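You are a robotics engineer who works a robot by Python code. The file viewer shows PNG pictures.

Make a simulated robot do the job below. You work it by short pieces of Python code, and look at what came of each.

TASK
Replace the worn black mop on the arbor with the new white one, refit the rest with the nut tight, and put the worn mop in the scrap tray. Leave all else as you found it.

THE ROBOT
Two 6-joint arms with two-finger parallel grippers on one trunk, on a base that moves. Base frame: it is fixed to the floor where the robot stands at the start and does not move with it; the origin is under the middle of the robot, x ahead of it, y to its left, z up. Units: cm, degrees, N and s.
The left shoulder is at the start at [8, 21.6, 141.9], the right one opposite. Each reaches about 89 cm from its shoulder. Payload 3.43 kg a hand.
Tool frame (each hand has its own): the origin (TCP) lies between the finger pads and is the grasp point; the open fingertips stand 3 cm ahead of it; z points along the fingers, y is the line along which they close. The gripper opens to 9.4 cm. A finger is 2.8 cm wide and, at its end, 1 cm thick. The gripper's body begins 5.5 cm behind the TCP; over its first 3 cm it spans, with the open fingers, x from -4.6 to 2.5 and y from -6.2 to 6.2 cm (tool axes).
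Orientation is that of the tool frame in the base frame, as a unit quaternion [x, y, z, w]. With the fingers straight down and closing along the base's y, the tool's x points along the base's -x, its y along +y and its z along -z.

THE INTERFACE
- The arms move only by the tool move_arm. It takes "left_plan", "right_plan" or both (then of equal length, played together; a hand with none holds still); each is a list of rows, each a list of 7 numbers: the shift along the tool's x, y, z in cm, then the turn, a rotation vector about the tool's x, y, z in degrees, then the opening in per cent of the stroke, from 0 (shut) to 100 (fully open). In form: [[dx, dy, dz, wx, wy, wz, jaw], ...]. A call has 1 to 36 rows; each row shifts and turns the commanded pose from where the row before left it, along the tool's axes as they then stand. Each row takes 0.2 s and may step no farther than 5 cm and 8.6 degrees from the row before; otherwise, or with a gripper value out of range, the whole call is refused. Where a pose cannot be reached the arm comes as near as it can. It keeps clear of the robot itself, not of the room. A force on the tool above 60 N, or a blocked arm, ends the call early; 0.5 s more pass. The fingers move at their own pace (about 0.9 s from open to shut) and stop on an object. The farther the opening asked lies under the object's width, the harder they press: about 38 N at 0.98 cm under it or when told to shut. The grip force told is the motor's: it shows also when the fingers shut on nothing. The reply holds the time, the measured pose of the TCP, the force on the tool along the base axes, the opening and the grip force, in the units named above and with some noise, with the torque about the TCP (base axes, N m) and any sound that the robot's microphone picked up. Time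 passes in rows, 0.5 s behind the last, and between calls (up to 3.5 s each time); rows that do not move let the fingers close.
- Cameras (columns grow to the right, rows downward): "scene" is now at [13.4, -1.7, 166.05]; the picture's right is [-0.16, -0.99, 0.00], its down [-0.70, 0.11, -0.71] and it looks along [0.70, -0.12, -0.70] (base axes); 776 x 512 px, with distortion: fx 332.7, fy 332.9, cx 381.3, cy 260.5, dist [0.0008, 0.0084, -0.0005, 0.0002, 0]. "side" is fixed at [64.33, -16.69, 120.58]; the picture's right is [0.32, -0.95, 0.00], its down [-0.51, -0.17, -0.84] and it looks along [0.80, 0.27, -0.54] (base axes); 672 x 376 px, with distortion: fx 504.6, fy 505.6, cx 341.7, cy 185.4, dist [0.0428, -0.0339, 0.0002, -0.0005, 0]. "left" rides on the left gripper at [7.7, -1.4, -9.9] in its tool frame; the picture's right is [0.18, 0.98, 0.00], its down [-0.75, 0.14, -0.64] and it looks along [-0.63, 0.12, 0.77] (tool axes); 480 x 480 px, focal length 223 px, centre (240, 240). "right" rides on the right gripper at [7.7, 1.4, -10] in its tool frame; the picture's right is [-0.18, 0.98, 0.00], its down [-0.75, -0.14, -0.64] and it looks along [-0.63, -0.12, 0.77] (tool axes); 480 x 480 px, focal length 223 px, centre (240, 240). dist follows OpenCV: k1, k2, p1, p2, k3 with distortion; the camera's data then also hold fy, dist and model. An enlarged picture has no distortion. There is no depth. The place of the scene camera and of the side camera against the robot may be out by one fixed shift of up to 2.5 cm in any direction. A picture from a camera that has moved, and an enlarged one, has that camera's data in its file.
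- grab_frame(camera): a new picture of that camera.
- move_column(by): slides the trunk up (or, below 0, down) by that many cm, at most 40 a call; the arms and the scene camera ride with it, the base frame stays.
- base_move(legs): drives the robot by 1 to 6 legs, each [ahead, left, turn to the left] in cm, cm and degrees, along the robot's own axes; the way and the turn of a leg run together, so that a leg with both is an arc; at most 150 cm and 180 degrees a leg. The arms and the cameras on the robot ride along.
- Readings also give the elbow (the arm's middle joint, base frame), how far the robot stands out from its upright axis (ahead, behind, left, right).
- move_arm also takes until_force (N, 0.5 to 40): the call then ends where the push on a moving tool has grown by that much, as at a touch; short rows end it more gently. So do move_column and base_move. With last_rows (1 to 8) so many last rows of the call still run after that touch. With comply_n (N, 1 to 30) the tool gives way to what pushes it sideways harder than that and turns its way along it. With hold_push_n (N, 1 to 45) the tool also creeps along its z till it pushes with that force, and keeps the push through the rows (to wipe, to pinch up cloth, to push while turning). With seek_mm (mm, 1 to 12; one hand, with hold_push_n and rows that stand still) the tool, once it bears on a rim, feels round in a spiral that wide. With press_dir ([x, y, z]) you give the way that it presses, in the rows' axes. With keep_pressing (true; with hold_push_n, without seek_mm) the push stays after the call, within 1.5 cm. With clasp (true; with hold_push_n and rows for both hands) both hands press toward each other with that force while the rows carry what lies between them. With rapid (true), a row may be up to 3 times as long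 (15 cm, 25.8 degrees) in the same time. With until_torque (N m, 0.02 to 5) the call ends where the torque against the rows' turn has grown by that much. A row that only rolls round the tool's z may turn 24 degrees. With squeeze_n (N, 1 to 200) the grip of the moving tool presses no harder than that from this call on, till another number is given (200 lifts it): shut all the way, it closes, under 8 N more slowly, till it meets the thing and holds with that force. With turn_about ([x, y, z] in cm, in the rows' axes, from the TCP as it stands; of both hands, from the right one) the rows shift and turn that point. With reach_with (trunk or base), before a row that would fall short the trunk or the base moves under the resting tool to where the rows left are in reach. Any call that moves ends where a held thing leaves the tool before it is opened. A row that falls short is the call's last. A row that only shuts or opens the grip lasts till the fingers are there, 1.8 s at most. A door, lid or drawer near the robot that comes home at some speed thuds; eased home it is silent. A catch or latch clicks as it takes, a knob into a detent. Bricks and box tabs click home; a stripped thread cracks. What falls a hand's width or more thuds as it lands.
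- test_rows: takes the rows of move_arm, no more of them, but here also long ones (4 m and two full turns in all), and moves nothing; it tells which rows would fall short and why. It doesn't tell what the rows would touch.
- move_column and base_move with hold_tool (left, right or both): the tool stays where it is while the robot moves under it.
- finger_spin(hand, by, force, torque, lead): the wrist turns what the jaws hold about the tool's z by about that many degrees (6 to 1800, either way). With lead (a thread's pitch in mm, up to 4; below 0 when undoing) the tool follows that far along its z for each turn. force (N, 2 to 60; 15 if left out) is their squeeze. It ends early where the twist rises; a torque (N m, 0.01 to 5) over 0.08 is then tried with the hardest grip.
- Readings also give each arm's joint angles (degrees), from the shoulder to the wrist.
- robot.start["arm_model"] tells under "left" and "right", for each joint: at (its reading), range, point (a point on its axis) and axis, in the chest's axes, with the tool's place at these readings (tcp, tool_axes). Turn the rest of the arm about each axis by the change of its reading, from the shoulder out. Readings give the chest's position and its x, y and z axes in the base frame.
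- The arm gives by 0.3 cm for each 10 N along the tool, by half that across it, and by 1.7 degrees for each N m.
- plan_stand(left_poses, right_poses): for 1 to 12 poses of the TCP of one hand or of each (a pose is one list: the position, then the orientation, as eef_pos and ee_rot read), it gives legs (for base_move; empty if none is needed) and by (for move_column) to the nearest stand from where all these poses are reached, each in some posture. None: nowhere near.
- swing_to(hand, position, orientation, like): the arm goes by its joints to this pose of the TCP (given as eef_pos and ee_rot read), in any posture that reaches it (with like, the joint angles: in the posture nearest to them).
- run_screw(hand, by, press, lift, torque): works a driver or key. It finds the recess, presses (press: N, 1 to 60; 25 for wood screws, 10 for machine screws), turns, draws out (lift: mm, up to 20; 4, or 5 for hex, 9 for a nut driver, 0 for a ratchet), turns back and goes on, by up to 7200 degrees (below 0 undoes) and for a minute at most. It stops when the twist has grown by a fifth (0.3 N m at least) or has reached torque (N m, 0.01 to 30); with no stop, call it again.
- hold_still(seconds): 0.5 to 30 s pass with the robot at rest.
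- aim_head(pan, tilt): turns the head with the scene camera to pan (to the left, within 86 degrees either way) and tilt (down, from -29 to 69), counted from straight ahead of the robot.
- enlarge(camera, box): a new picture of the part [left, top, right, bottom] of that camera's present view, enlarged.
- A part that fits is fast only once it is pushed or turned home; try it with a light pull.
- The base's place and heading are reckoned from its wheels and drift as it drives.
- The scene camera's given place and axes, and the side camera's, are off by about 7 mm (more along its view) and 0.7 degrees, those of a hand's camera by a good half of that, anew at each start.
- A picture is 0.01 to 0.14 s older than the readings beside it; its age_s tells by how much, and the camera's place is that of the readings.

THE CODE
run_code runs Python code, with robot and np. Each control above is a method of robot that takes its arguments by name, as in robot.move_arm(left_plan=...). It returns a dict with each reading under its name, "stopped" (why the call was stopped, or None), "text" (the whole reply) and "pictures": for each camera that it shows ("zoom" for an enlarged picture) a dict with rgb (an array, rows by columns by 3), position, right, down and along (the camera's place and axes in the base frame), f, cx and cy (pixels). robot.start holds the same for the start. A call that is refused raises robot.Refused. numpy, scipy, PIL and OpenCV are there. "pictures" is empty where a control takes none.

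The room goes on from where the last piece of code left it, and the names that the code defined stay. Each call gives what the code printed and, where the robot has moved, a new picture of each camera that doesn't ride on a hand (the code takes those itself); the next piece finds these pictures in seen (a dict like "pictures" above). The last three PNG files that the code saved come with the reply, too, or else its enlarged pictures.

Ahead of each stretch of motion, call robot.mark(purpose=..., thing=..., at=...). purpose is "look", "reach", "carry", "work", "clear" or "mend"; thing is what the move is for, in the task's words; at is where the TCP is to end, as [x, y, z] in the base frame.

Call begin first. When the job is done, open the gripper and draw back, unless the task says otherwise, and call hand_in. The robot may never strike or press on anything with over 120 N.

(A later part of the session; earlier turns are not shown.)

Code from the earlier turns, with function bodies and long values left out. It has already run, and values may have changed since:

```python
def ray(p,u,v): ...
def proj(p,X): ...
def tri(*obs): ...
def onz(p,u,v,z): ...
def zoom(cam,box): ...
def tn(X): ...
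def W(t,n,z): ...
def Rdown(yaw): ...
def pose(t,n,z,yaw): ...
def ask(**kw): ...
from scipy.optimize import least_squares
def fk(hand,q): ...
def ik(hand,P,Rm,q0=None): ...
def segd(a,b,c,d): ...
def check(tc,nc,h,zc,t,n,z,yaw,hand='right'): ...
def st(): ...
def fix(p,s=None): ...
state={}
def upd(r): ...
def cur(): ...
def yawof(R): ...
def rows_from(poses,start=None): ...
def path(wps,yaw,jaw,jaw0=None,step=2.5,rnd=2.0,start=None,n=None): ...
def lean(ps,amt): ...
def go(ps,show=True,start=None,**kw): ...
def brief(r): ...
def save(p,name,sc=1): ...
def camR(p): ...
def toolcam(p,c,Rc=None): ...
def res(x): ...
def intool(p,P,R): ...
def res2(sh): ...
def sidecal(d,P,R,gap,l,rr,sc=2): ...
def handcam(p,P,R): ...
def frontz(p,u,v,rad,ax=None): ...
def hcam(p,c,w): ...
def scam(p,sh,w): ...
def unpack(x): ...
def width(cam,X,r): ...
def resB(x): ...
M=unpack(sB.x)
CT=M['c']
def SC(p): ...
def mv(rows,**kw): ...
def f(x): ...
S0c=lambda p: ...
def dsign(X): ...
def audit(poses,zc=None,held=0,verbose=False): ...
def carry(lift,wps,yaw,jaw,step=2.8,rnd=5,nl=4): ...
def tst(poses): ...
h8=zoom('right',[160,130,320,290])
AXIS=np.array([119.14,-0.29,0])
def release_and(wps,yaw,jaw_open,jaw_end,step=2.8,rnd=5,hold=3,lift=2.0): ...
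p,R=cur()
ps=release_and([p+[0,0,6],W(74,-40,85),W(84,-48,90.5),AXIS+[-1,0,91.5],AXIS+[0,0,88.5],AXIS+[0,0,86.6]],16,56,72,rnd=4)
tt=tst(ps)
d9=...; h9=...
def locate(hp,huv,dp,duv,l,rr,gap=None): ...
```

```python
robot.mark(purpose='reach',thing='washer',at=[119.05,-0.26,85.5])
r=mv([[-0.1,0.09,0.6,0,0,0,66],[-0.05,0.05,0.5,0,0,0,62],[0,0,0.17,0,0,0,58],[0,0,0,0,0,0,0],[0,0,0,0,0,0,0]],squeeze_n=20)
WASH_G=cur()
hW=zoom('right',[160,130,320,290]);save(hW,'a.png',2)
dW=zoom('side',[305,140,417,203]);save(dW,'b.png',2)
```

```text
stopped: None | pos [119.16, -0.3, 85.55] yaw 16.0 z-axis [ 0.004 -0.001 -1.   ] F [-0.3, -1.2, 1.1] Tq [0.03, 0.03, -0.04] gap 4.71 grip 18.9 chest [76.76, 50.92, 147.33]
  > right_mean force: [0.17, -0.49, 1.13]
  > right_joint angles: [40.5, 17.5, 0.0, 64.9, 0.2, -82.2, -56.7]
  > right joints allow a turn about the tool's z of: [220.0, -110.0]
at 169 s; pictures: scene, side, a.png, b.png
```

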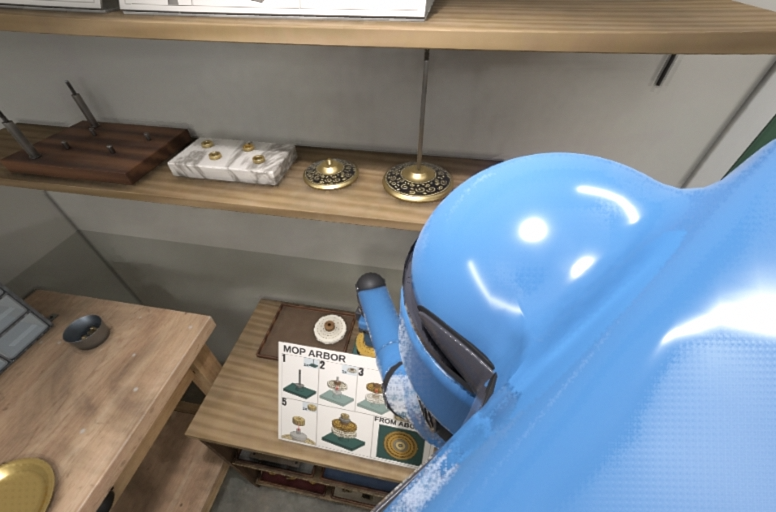

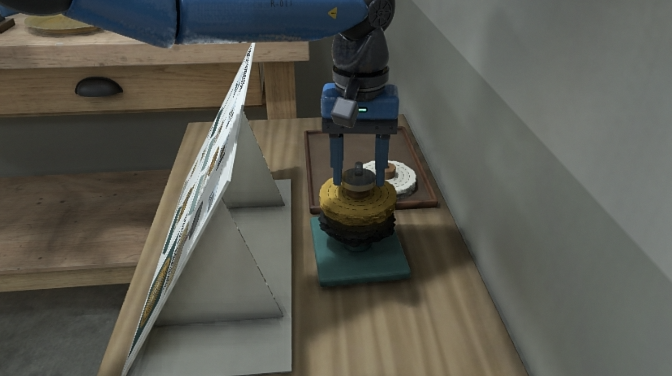

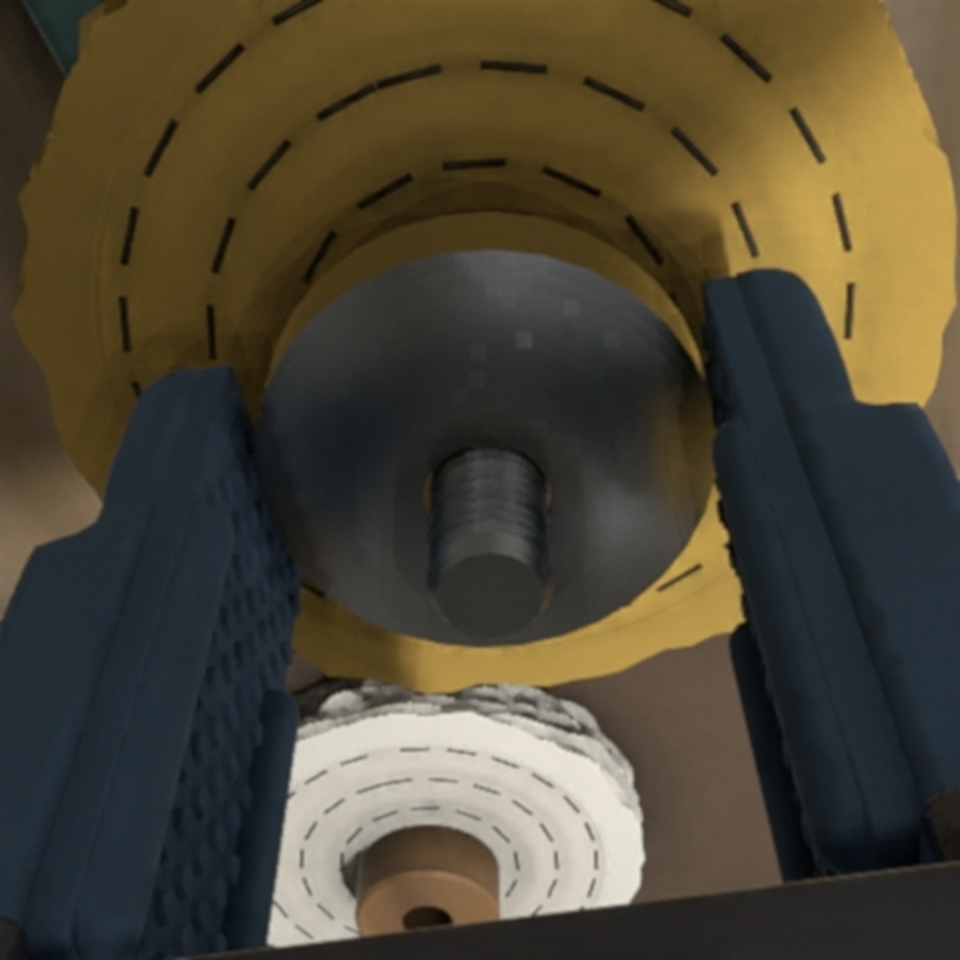

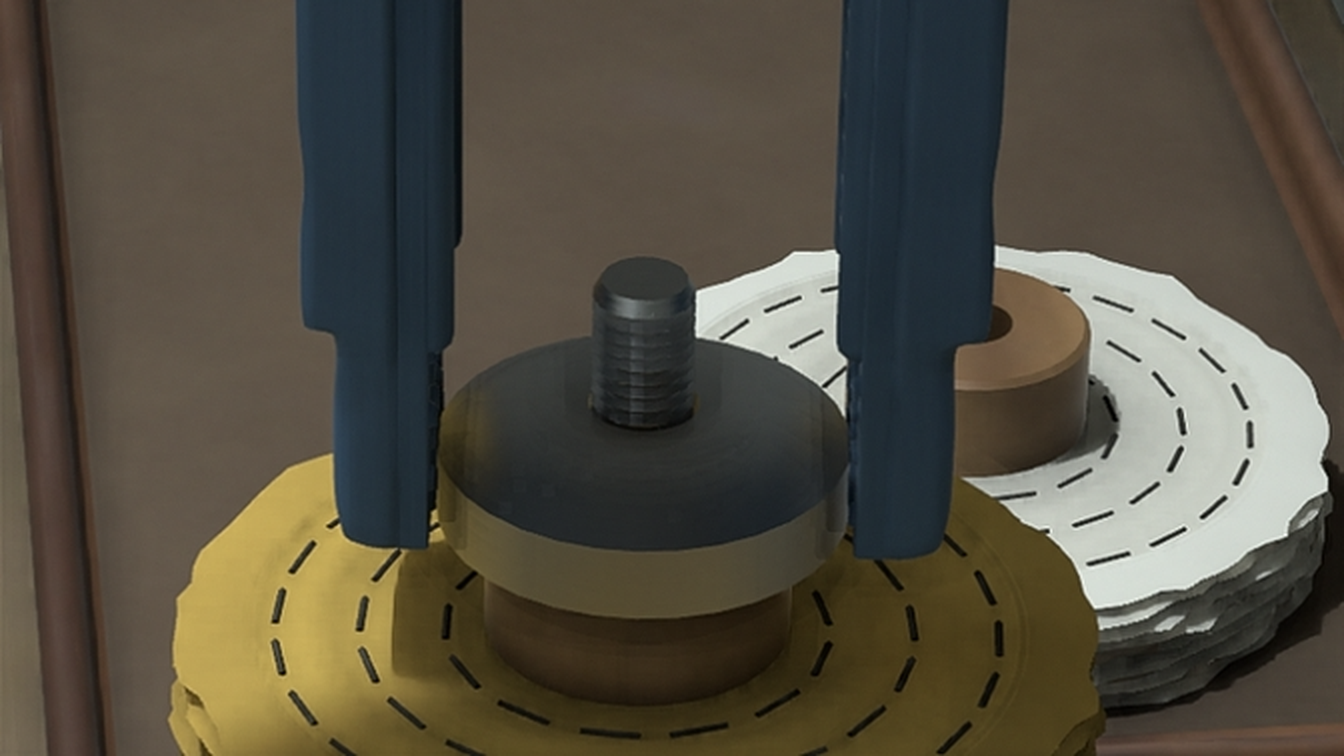

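```python
WASHP=W(77,-34,0)
ps=carry(4.2,[[118.5,-0.6,91.0],W(85,-48,90),W(77,-42,84),WASHP+[0,0,77.5],WASHP+[0,0,74.2]],16,0,nl=6,rnd=4)
audit(ps,held=2.4);tt=tst(ps);print(tt)
if 'short' not in tt:
    robot.mark(purpose='carry',thing='washer',at=list((WASHP+[0,0,73.1]).round(1)))
    r=go(ps)
    if not r['stopped'] and r['right_finger_gap']>4.3:
        r=mv([[0,0,0.3,0,0,0,0]]*2+[[0,0,0.2,0,0,0,0]]*6,until_force=2.5)
    WASH_SET=cur()
    hW2=zoom('right',[160,130,320,290]);save(hW2,'a.png',2)
    d10=zoom('side',[305,140,417,203]);save(d10,'b.png',2)
```

```text
n 28 max err 0.00 | min forearm 5.4 body 4.2 wall 10.0 | j1 max 91, elbow min 67, pitch min -94, roll -107..-57
every row is in reach
stopped: None | pos [84.23, 0.39, 74.06] yaw 16.0 z-axis [ 0.001  0.006 -1.   ] F [-0.2, 0.1, -1.0] Tq [0.0, -0.01, -0.03] gap 4.71 grip 19.2 chest [76.78, 50.87, 147.33]
  > right_joint angles: [90.6, -3.1, 0.0, 69.0, 0.1, -66.2, -107.0]
  > right joints allow a turn about the tool's z of: [280.0, -60.0]
stopped: stopped in row 5 (right hand): the force on the tool changed by as much as was asked; the commanded pose now lies on the row's line, as far along as the tool got | pos [84.2, 0.25, 73.24] yaw 16.0 z-axis [ 0.001  0.006 -1.   ] F [-0.7, 0.7, -0.9] Tq [-0.01, 0.02, -0.02] gap 4.71 grip 18.7 chest [76.77, 50.88, 147.33]
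  > right_joint angles: [90.7, -2.3, 0.0, 66.2, 0.1, -64.2, -107.0]
  > right joints allow a turn about the tool's z of: [280.0, -60.0]
  > stopped in row 5 (right hand): the force on the tool changed by as much as was asked; the commanded pose now lies on the row's line, as far along as the tool got
at 177 s; pictures: scene, side, a.png, b.png
```

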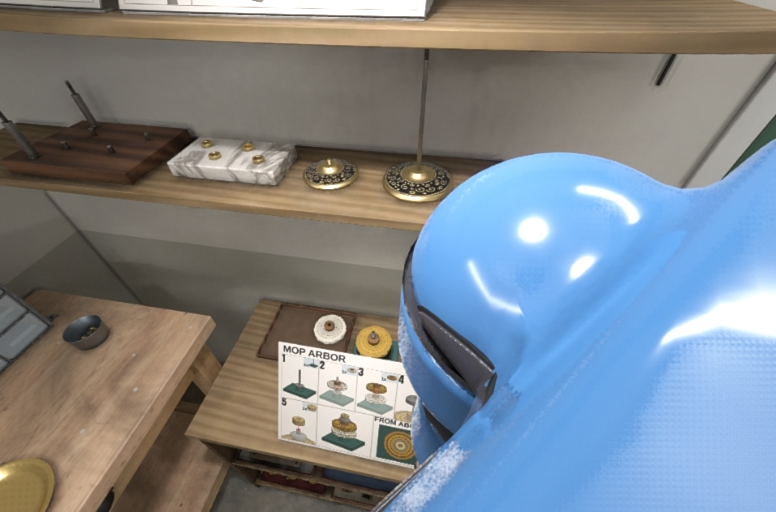

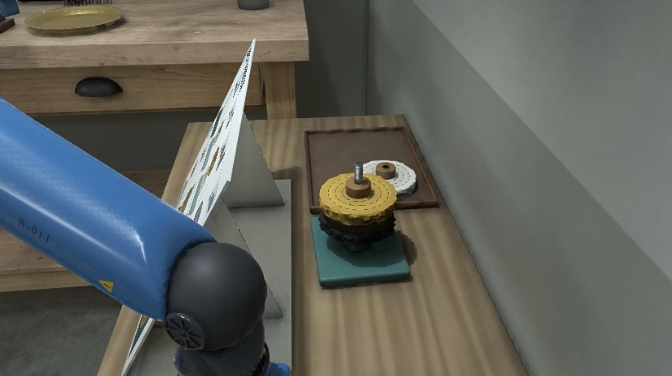

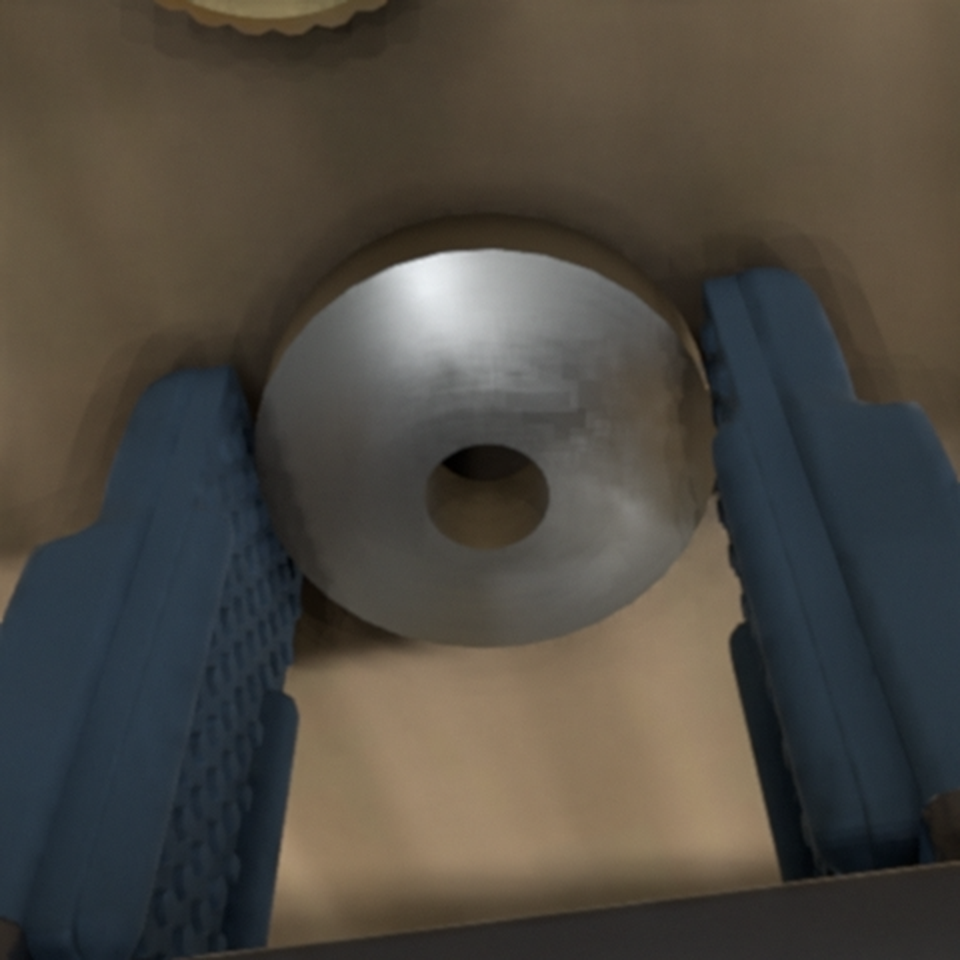

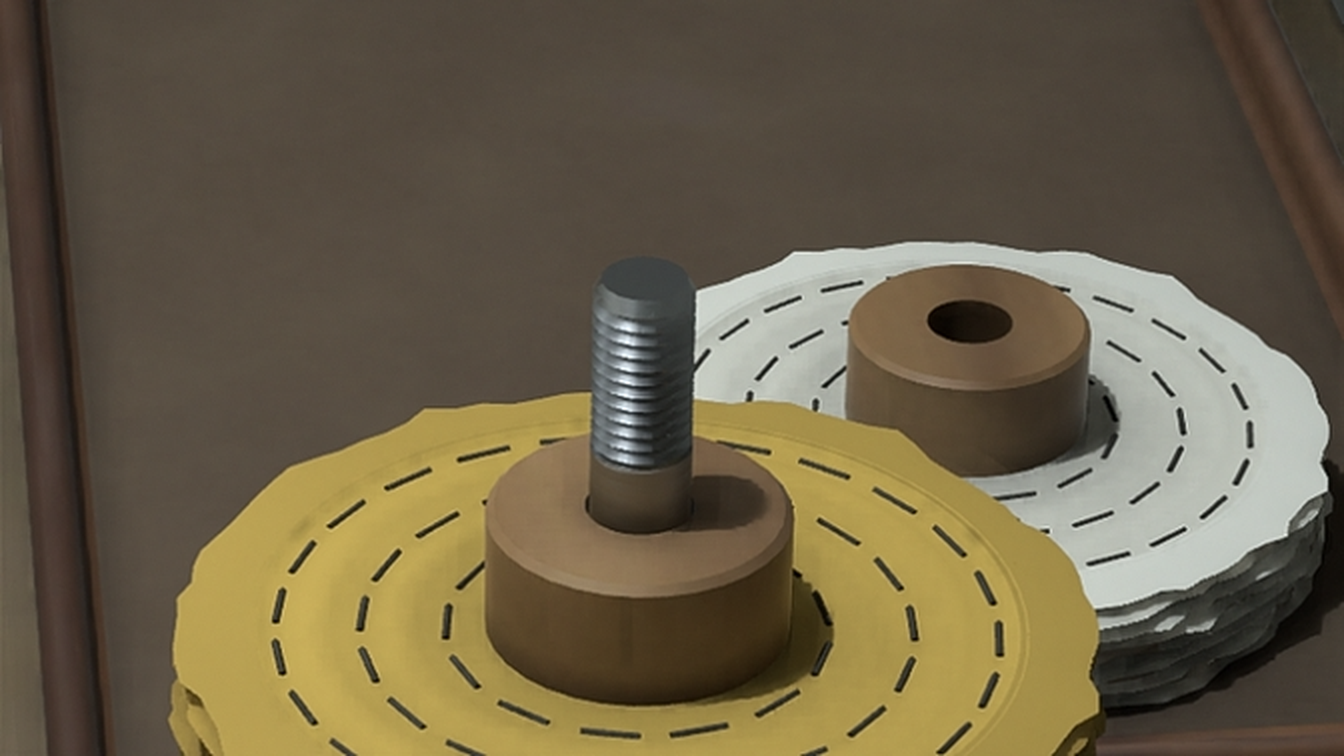

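```python
AXIS=np.array([119.1,-0.27,0]);p,R=cur()
ps=release_and([p+[0,0,5],W(77,-42,84),W(85,-48,90.3),AXIS+[-1,0,91.3],AXIS+[0,0,88.0],AXIS+[0,0,85.2]],16,68,58,rnd=4)
audit(ps);tt=tst(ps);print(tt)
if 'short' not in tt:
    robot.mark(purpose='reach',thing='yellow mop',at=[119.1,-0.27,84.05])
    r=go(ps)
    h11=zoom('right',[160,150,320,310]);save(h11,'a.png',2)
    d11=zoom('side',[305,145,417,208]);save(d11,'b.png',2)
```

```text
n 29 max err 0.00 | min forearm 5.3 body 4.3 wall 10.0 | j1 max 91, elbow min 64, pitch min -95, roll -107..-57
every row is in reach
stopped: None | pos [119.15, -0.26, 85.29] yaw 15.9 z-axis [-0.001 -0.004 -1.   ] F [-0.1, 0.2, -0.4] Tq [-0.01, 0.0, 0.0] gap 5.42 grip 0.0 chest [76.79, 50.91, 147.33]
  > right_joint angles: [40.2, 17.6, 0.0, 64.4, -0.2, -81.8, -56.5]
  > right joints allow a turn about the tool's z of: [220.0, -110.0]
at 183 s; pictures: scene, side, a.png, b.png
```

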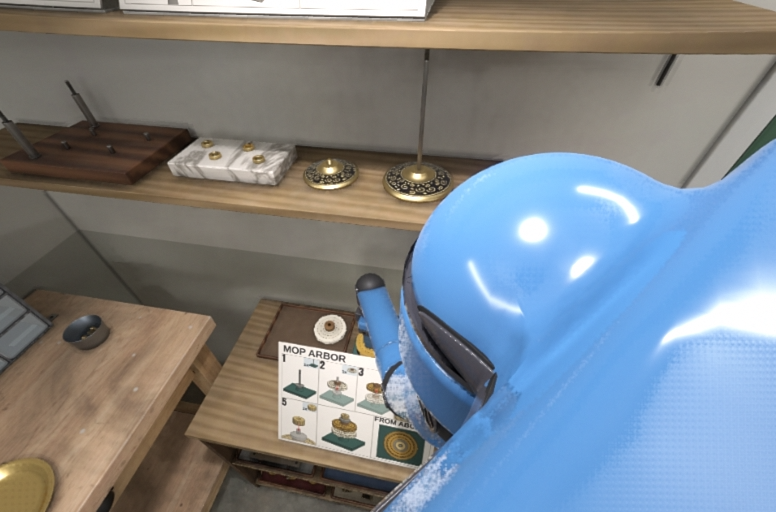

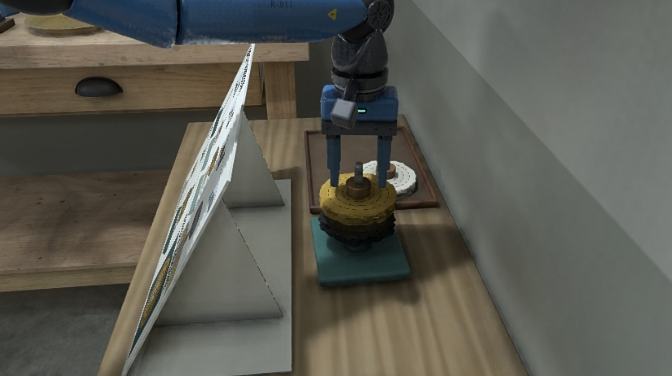

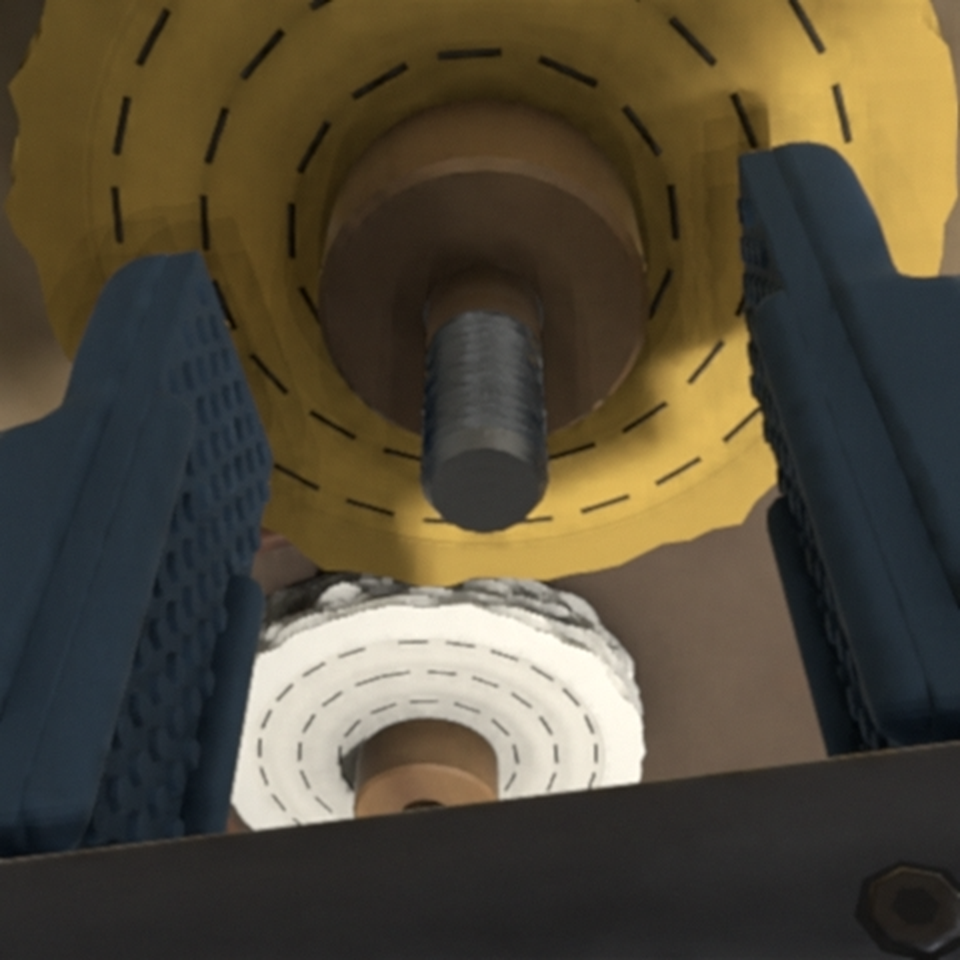

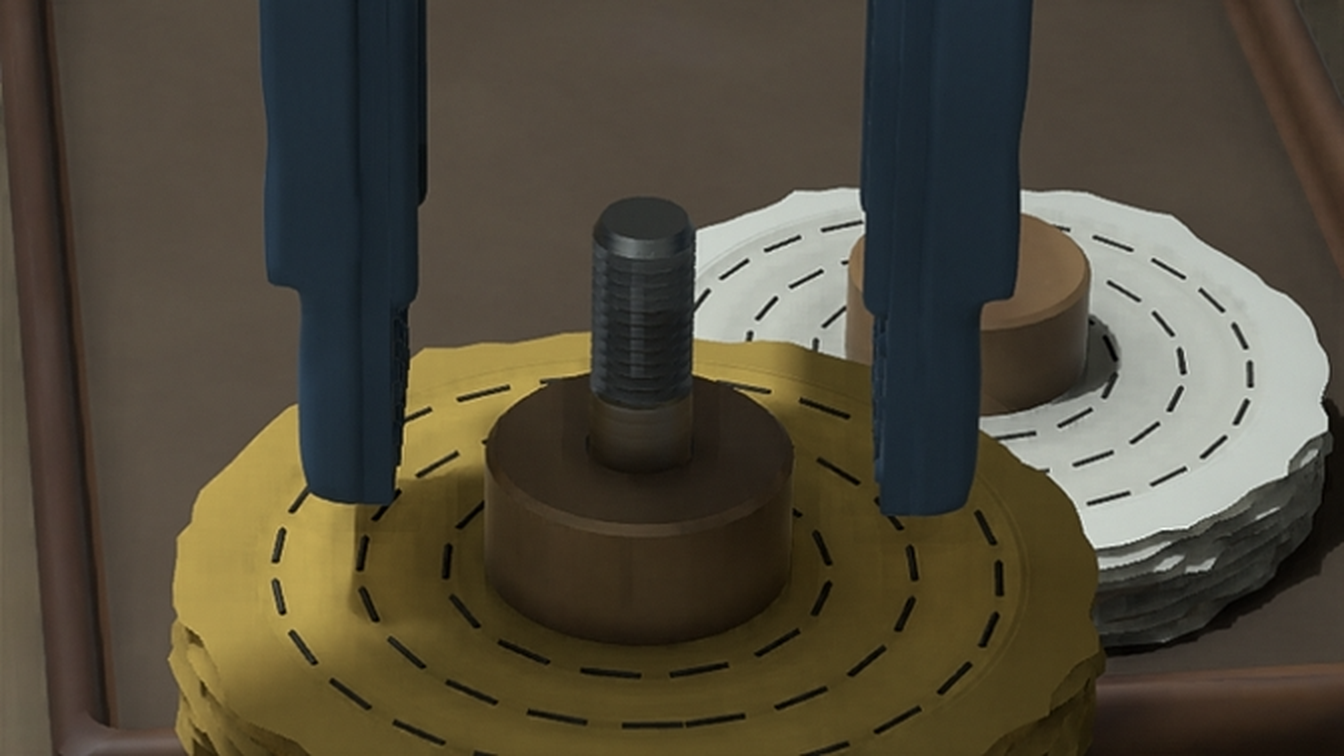

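```python
X,Pt=locate(h11,(485,490),d11,(644,217),(392,503),(882,514))
dz=Pt[2]-84.05;dx,dy=np.clip(X[:2],-0.2,0.2)
r=mv([[dx*.6,dy*.6,dz*.5,0,0,0,54],[dx*.4,dy*.4,dz*.37,0,0,0,50],[0,0,dz*.13,0,0,0,46],[0,0,0,0,0,0,0],[0,0,0,0,0,0,0]],squeeze_n=25)
YEL_G=cur()
hY=zoom('right',[160,150,320,310]);save(hY,'a.png',2)
dY=zoom('side',[305,145,417,208]);save(dY,'b.png',2)
```

```text
TCP corr [-0.04  0.04  0.  ] res [ 0.4  0.1 -0.4 -0.1] | in tool [ 0.09 -0.01 -0.14] [0.01, 0.01] | world [119.03  -0.26  85.43]
stopped: None | pos [119.06, -0.37, 83.9] yaw 15.9 z-axis [-0.001 -0.004 -1.   ] F [0.5, -0.3, 0.3] Tq [0.05, 0.06, -0.02] gap 3.46 grip 22.1 chest [76.77, 50.92, 147.33]
  > right_mean force: [0.04, 0.09, 0.72]
  > right_joint angles: [40.4, 18.3, 0.0, 61.0, -0.2, -79.1, -56.6]
  > right joints allow a turn about the tool's z of: [220.0, -110.0]
at 185 s; pictures: scene, side, a.png, b.png
```

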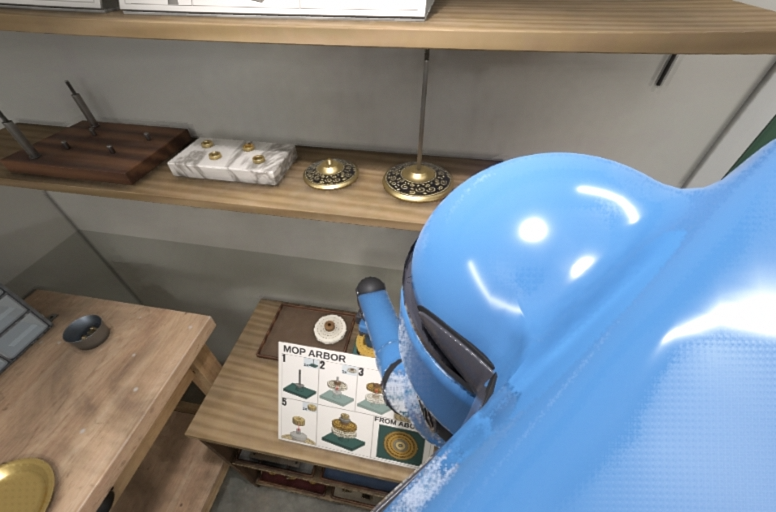

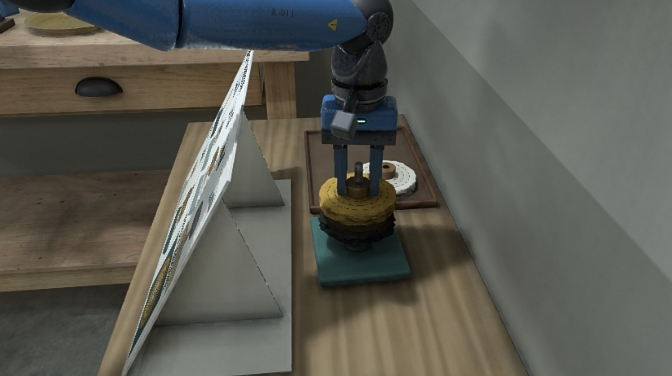

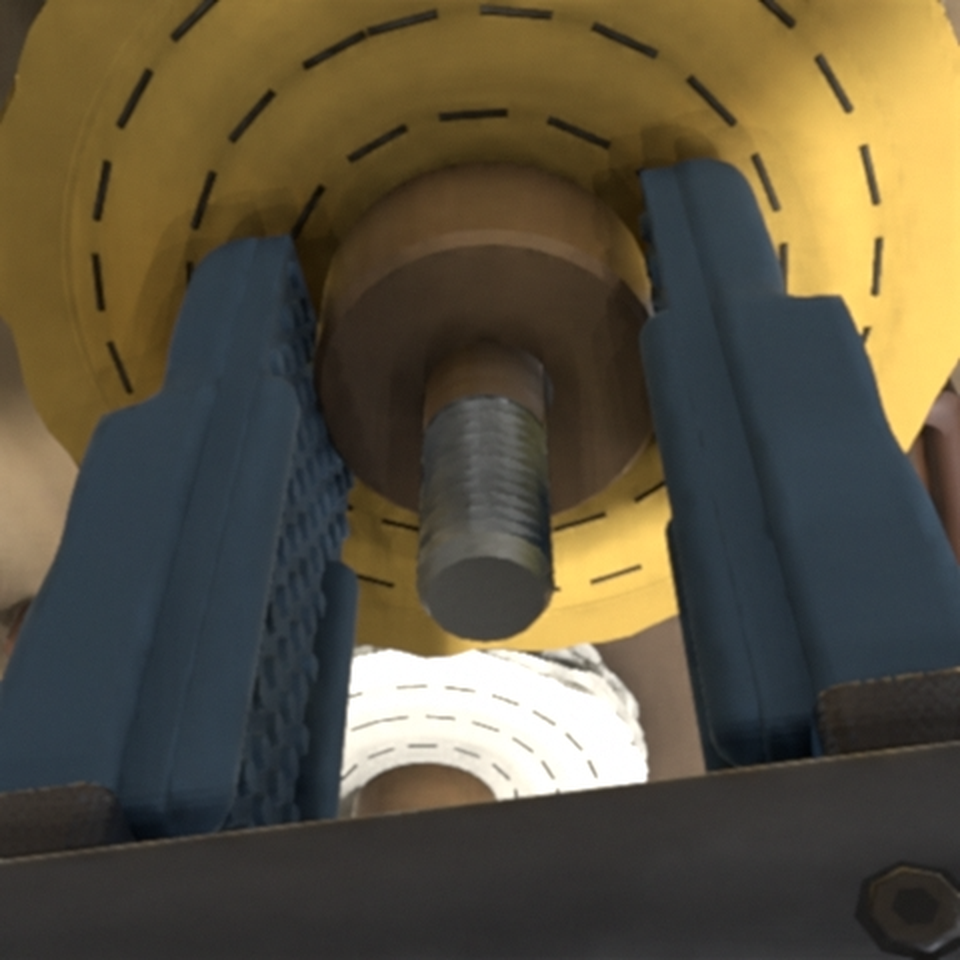

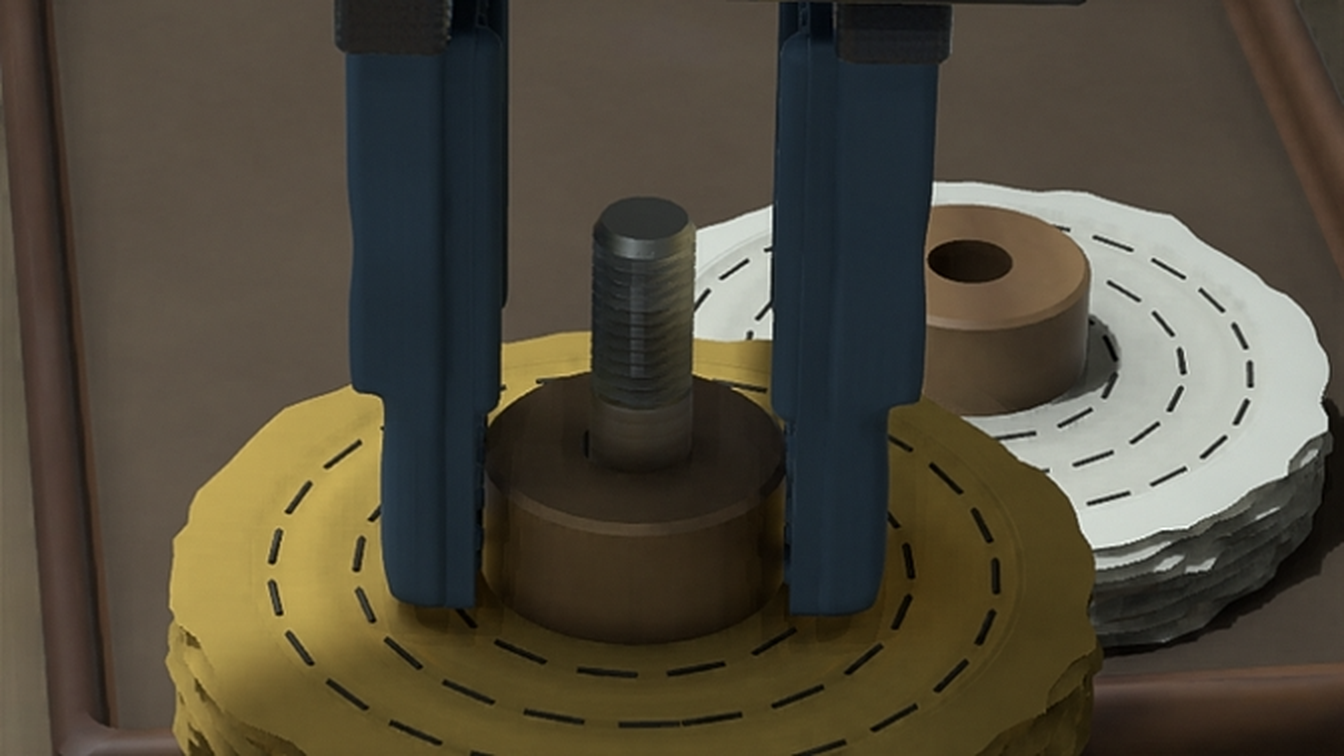

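```python
YELP=W(90.3,-51.8,0)
p,R=cur()
lift=[(p+[0,0,z],R,0) for z in (0.3,0.9,1.8,2.9,4.1,5.3,6.5,7.6)]
ps=lift+path([p+[-0.3,-0.1,8.8],W(92,-51.3,91.5),YELP+[0,0,82],YELP+[0,0,76.4]],16,0,start=lift[-1][:2],rnd=4,step=2.5)
audit(ps,held=5.5);tt=tst(ps);print(tt);print([tn(x[0]).tolist() for x in ps[7:]]);audit([(YELP+[0,0,75.2],Rdown(16),0)])
if 'short' not in tt:
    robot.mark(purpose='carry',thing='yellow mop',at=list((YELP+[0,0,75.3]).round(1)))
    r=go(ps)
    if not r['stopped'] and r['right_finger_gap']>3.2:
        r=mv([[0,0,0.3,0,0,0,0]]*2+[[0,0,0.2,0,0,0,0]]*6,until_force=2.5)
    YEL_SET=cur()
    hY2=zoom('right',[160,150,320,310]);save(hY2,'a.png',2)
    d12=zoom('side',[305,150,417,213]);save(d12,'b.png',2)
```

```text
n 24 max err 0.00 | min forearm 4.6 body 6.2 wall 6.9 | j1 max 64, elbow min 35, pitch min -96, roll -81..-56
every row is in reach
[[108.6, -48.8, 91.5], [108.1, -48.8, 92.4], [106.7, -49.0, 92.5], [105.0, -49.3, 92.4], [103.0, -49.6, 92.3], [100.8, -49.9, 92.1], [98.5, -50.3, 92.0], [96.1, -50.7, 91.8], [93.7, -51.0, 91.2], [91.9, -51.4, 89.5], [91.2, -51.5, 87.2], [90.8, -51.6, 84.8], [90.5, -51.7, 82.7], [90.3, -51.8, 80.7], [90.3, -51.8, 78.9], [90.3, -51.8, 77.5], [90.3, -51.8, 76.4]]
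n 1 max err 0.00 | min forearm 5.1 body 8.3 wall 6.9 | j1 max 64, elbow min 26, pitch min -54, roll -81..-81
stopped: None | pos [103.36, -10.32, 76.39] yaw 15.9 z-axis [-0.001 -0.004 -1.   ] F [0.2, 0.6, -0.1] Tq [-0.01, 0.02, 0.01] gap 3.46 grip 22.1 chest [76.78, 50.89, 147.33]
  > right_joint angles: [64.4, 23.6, 0.0, 37.5, -0.2, -60.9, -80.6]
  > right joints allow a turn about the tool's z of: [250.0, -90.0]
stopped: stopped in row 7 (right hand): the force on the tool changed by as much as was asked; the commanded pose now lies on the row's line, as far along as the tool got | pos [103.53, -10.4, 75.24] yaw 15.9 z-axis [-0.003 -0.005 -1.   ] F [0.6, -0.5, -0.8] Tq [-0.02, 0.02, 0.04] gap 3.46 grip 22.4 chest [76.78, 50.9, 147.33]
  > right_joint angles: [64.1, 27.4, 0.0, 27.9, -0.2, -55.1, -80.3]
  > right joints allow a turn about the tool's z of: [250.0, -90.0]
  > stopped in row 7 (right hand): the force on the tool changed by as much as was asked; the commanded pose now lies on the row's line, as far along as the tool got
at 192 s; pictures: scene, side, a.png, b.png
```

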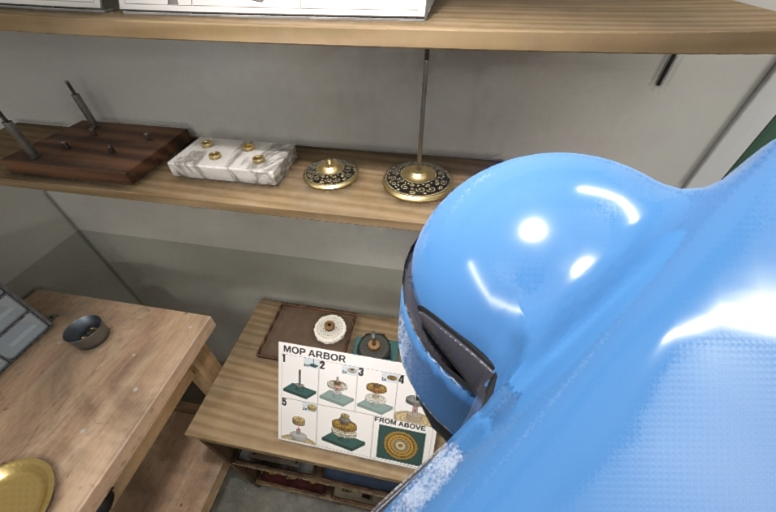

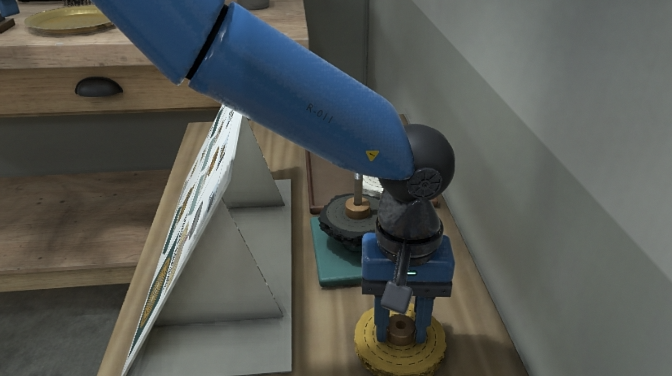

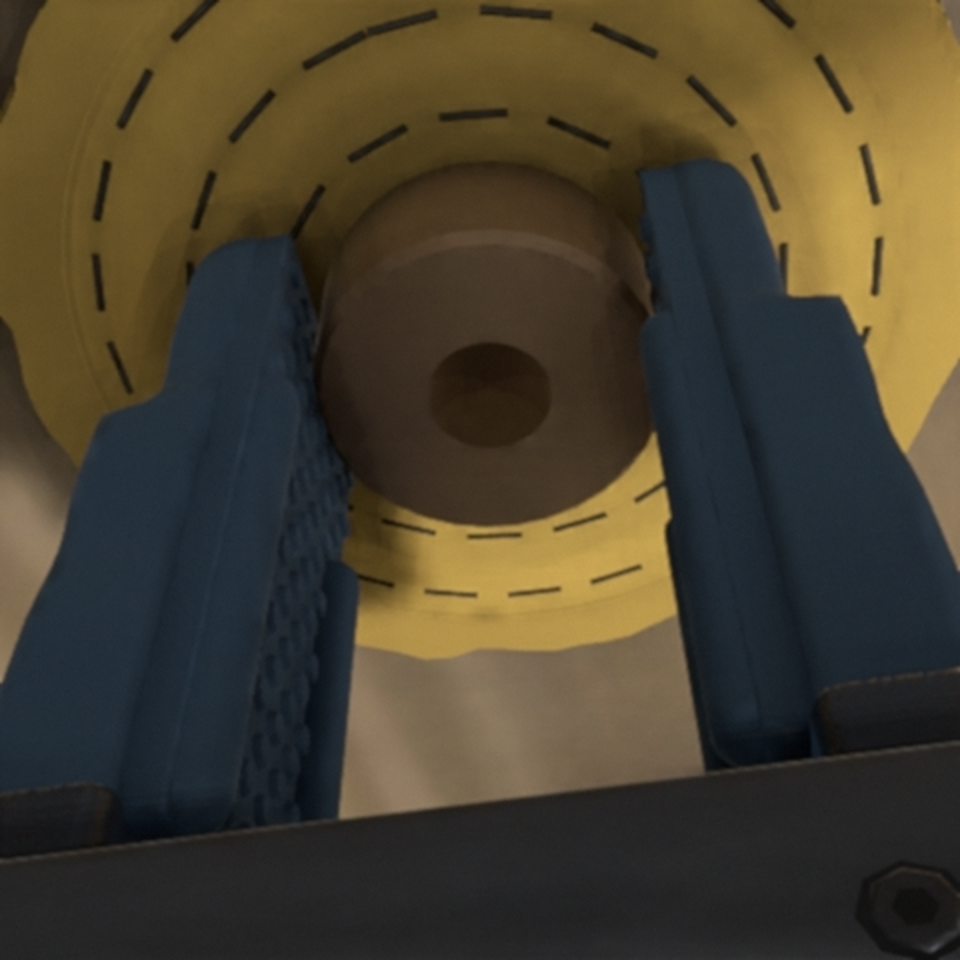

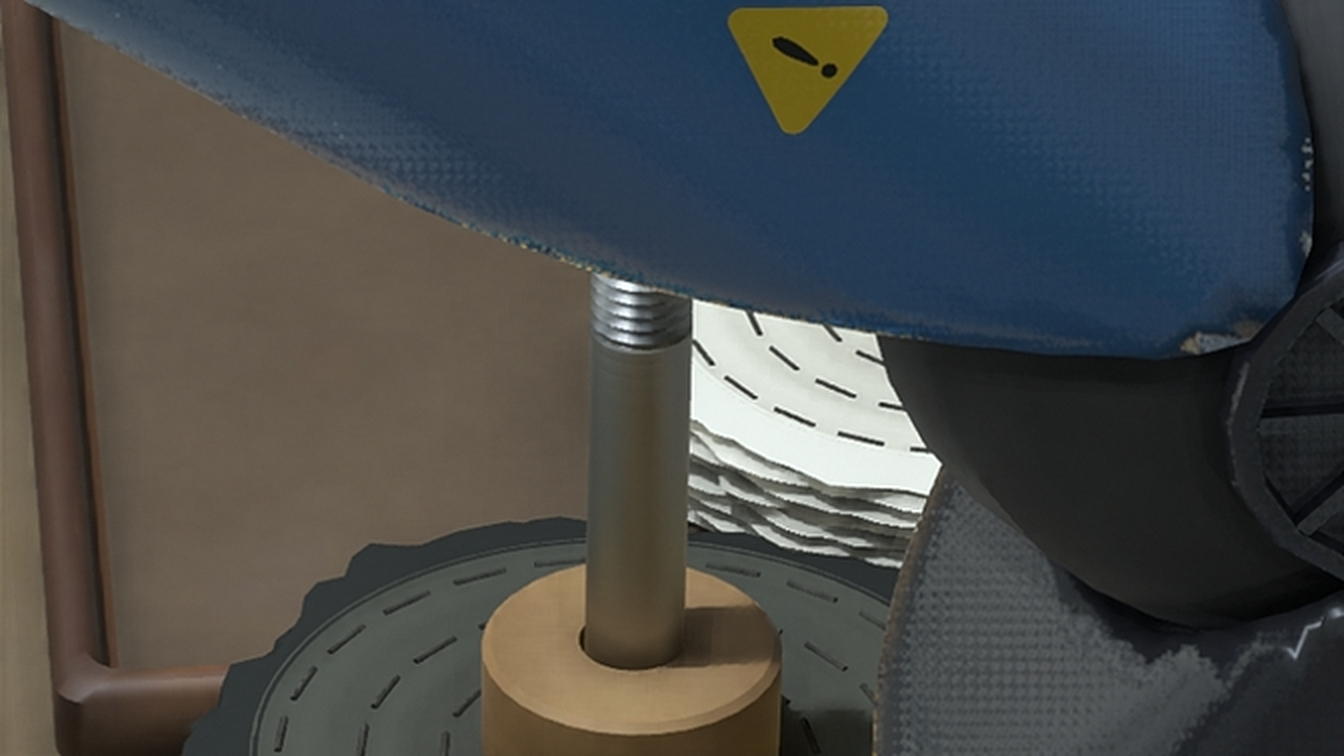

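```python
p,R=cur();AXIS=np.array([119.08,-0.28,0])
ps=release_and([p+[0,0,7],W(97,-50.5,90),AXIS+[-1,-0.2,91],AXIS+[0,0,87.0],AXIS+[0,0,81.8]],16,56,58,rnd=4,step=2.5)
audit(ps);tt=tst(ps);print(tt);print([tn(x[0]).tolist() for x in ps[7:]])
if 'short' not in tt:
    robot.mark(purpose='reach',thing='worn black mop',at=[119.08,-0.28,80.6])
    r=go(ps)
    h13=zoom('right',[160,150,320,310]);save(h13,'a.png',2)
    d13=zoom('side',[305,165,417,228]);save(d13,'b.png',2)
```

```text
n 22 max err 0.00 | min forearm 4.3 body 6.2 wall 7.1 | j1 max 64, elbow min 28, pitch min -93, roll -80..-57
every row is in reach
[[90.6, -51.6, 81.4], [91.5, -51.4, 83.2], [92.7, -51.2, 85.0], [94.2, -51.0, 86.8], [96.0, -50.7, 88.5], [98.1, -50.3, 89.7], [100.5, -49.8, 90.3], [103.0, -49.4, 90.6], [105.4, -48.9, 90.7], [107.6, -48.6, 90.0], [108.4, -48.6, 88.0], [108.6, -48.7, 86.0], [108.7, -48.7, 84.3], [108.7, -48.7, 82.9], [108.7, -48.7, 81.8]]
stopped: None | pos [119.03, 0.09, 81.81] yaw 15.9 z-axis [-0.     0.002 -1.   ] F [-0.5, -0.8, 0.6] Tq [0.0, -0.02, 0.03] gap 5.35 grip 0.0 chest [76.8, 50.89, 147.33]
  > right_joint angles: [40.2, 19.7, 0.0, 54.6, 0.1, -74.3, -56.5]
  > right joints allow a turn about the tool's z of: [230.0, -110.0]
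at 197 s; pictures: scene, side, a.png, b.png
```

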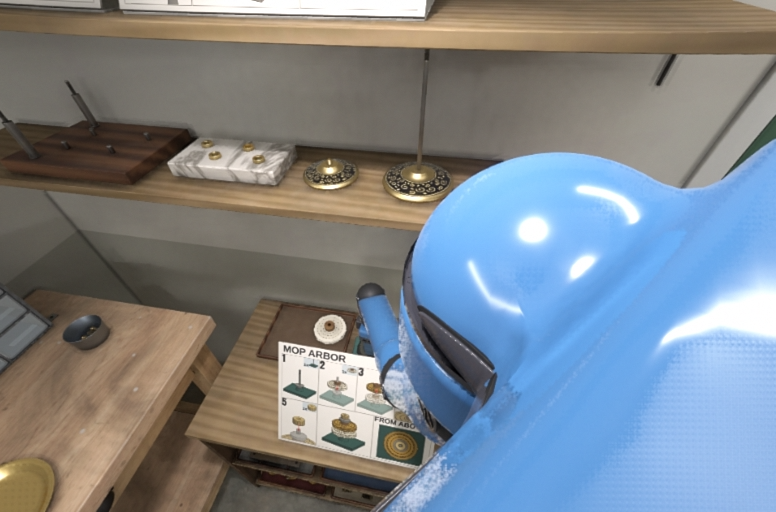

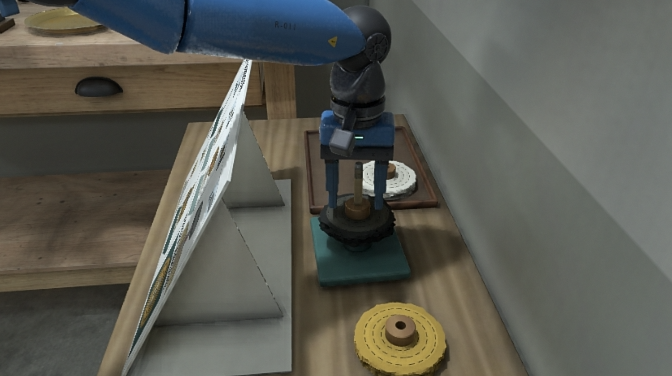

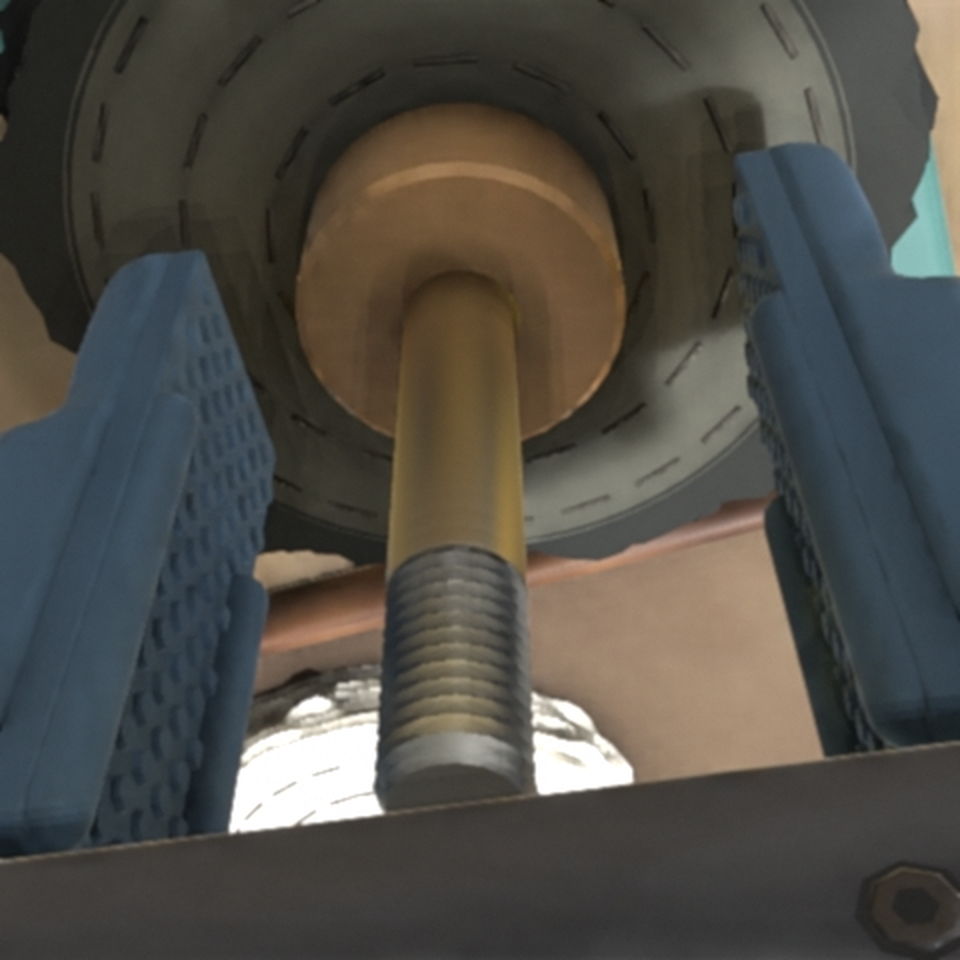

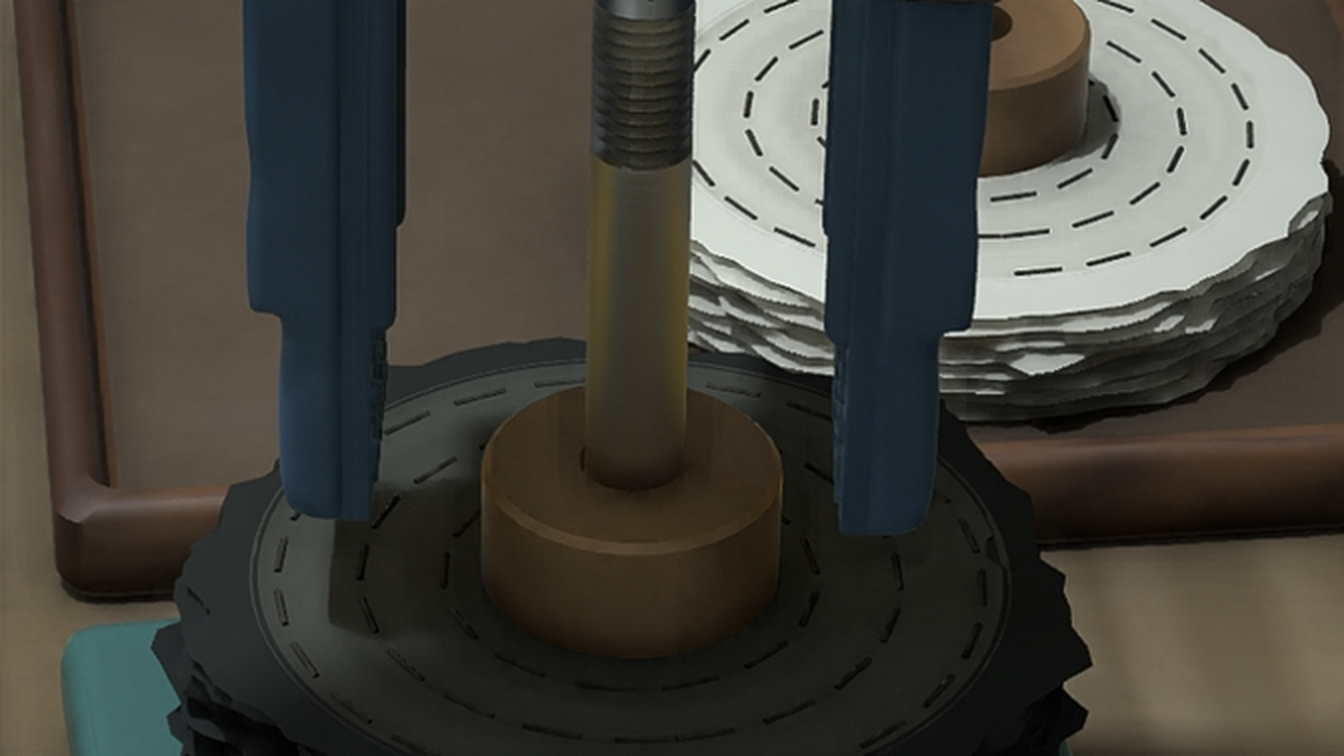

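```python
X,Pt=locate(h13,(460,319),d13,(635,463),(371,520),(840,534))
dz=X[2]-1.87;dx,dy=np.clip(X[:2],-0.4,0.4);print(dx,dy,dz)
r=mv([[dx*.6,dy*.6,dz*.5,0,0,0,54],[dx*.4,dy*.4,dz*.37,0,0,0,50],[0,0,dz*.13,0,0,0,46],[0,0,0,0,0,0,0],[0,0,0,0,0,0,0]],squeeze_n=25)
BLK_G=cur()
hB=zoom('right',[160,150,320,310]);save(hB,'a.png',2)
dB=zoom('side',[305,165,417,228]);save(dB,'b.png',2)
```

```text
TCP corr [-0.06 -0.06 -0.11] res [-0.1  0.1  0.  -0.3] | in tool [ 0.04 -0.3   2.99] [0.03, 0.03] | world [119.01  -0.26  78.71]
0.04 -0.3 1.12
stopped: None | pos [119.05, -0.5, 80.67] yaw 15.9 z-axis [ 0.007  0.011 -1.   ] F [1.0, 3.0, 1.2] Tq [0.02, -0.03, 0.02] gap 3.47 grip 21.5 chest [76.8, 50.95, 147.33]
  > right_mean force: [-0.22, 1.77, 0.89]
  > right_joint angles: [41.0, 21.3, 0.0, 49.8, 0.7, -71.2, -57.4]
  > right joints allow a turn about the tool's z of: [230.0, -110.0]
at 199 s; pictures: scene, side, a.png, b.png
```

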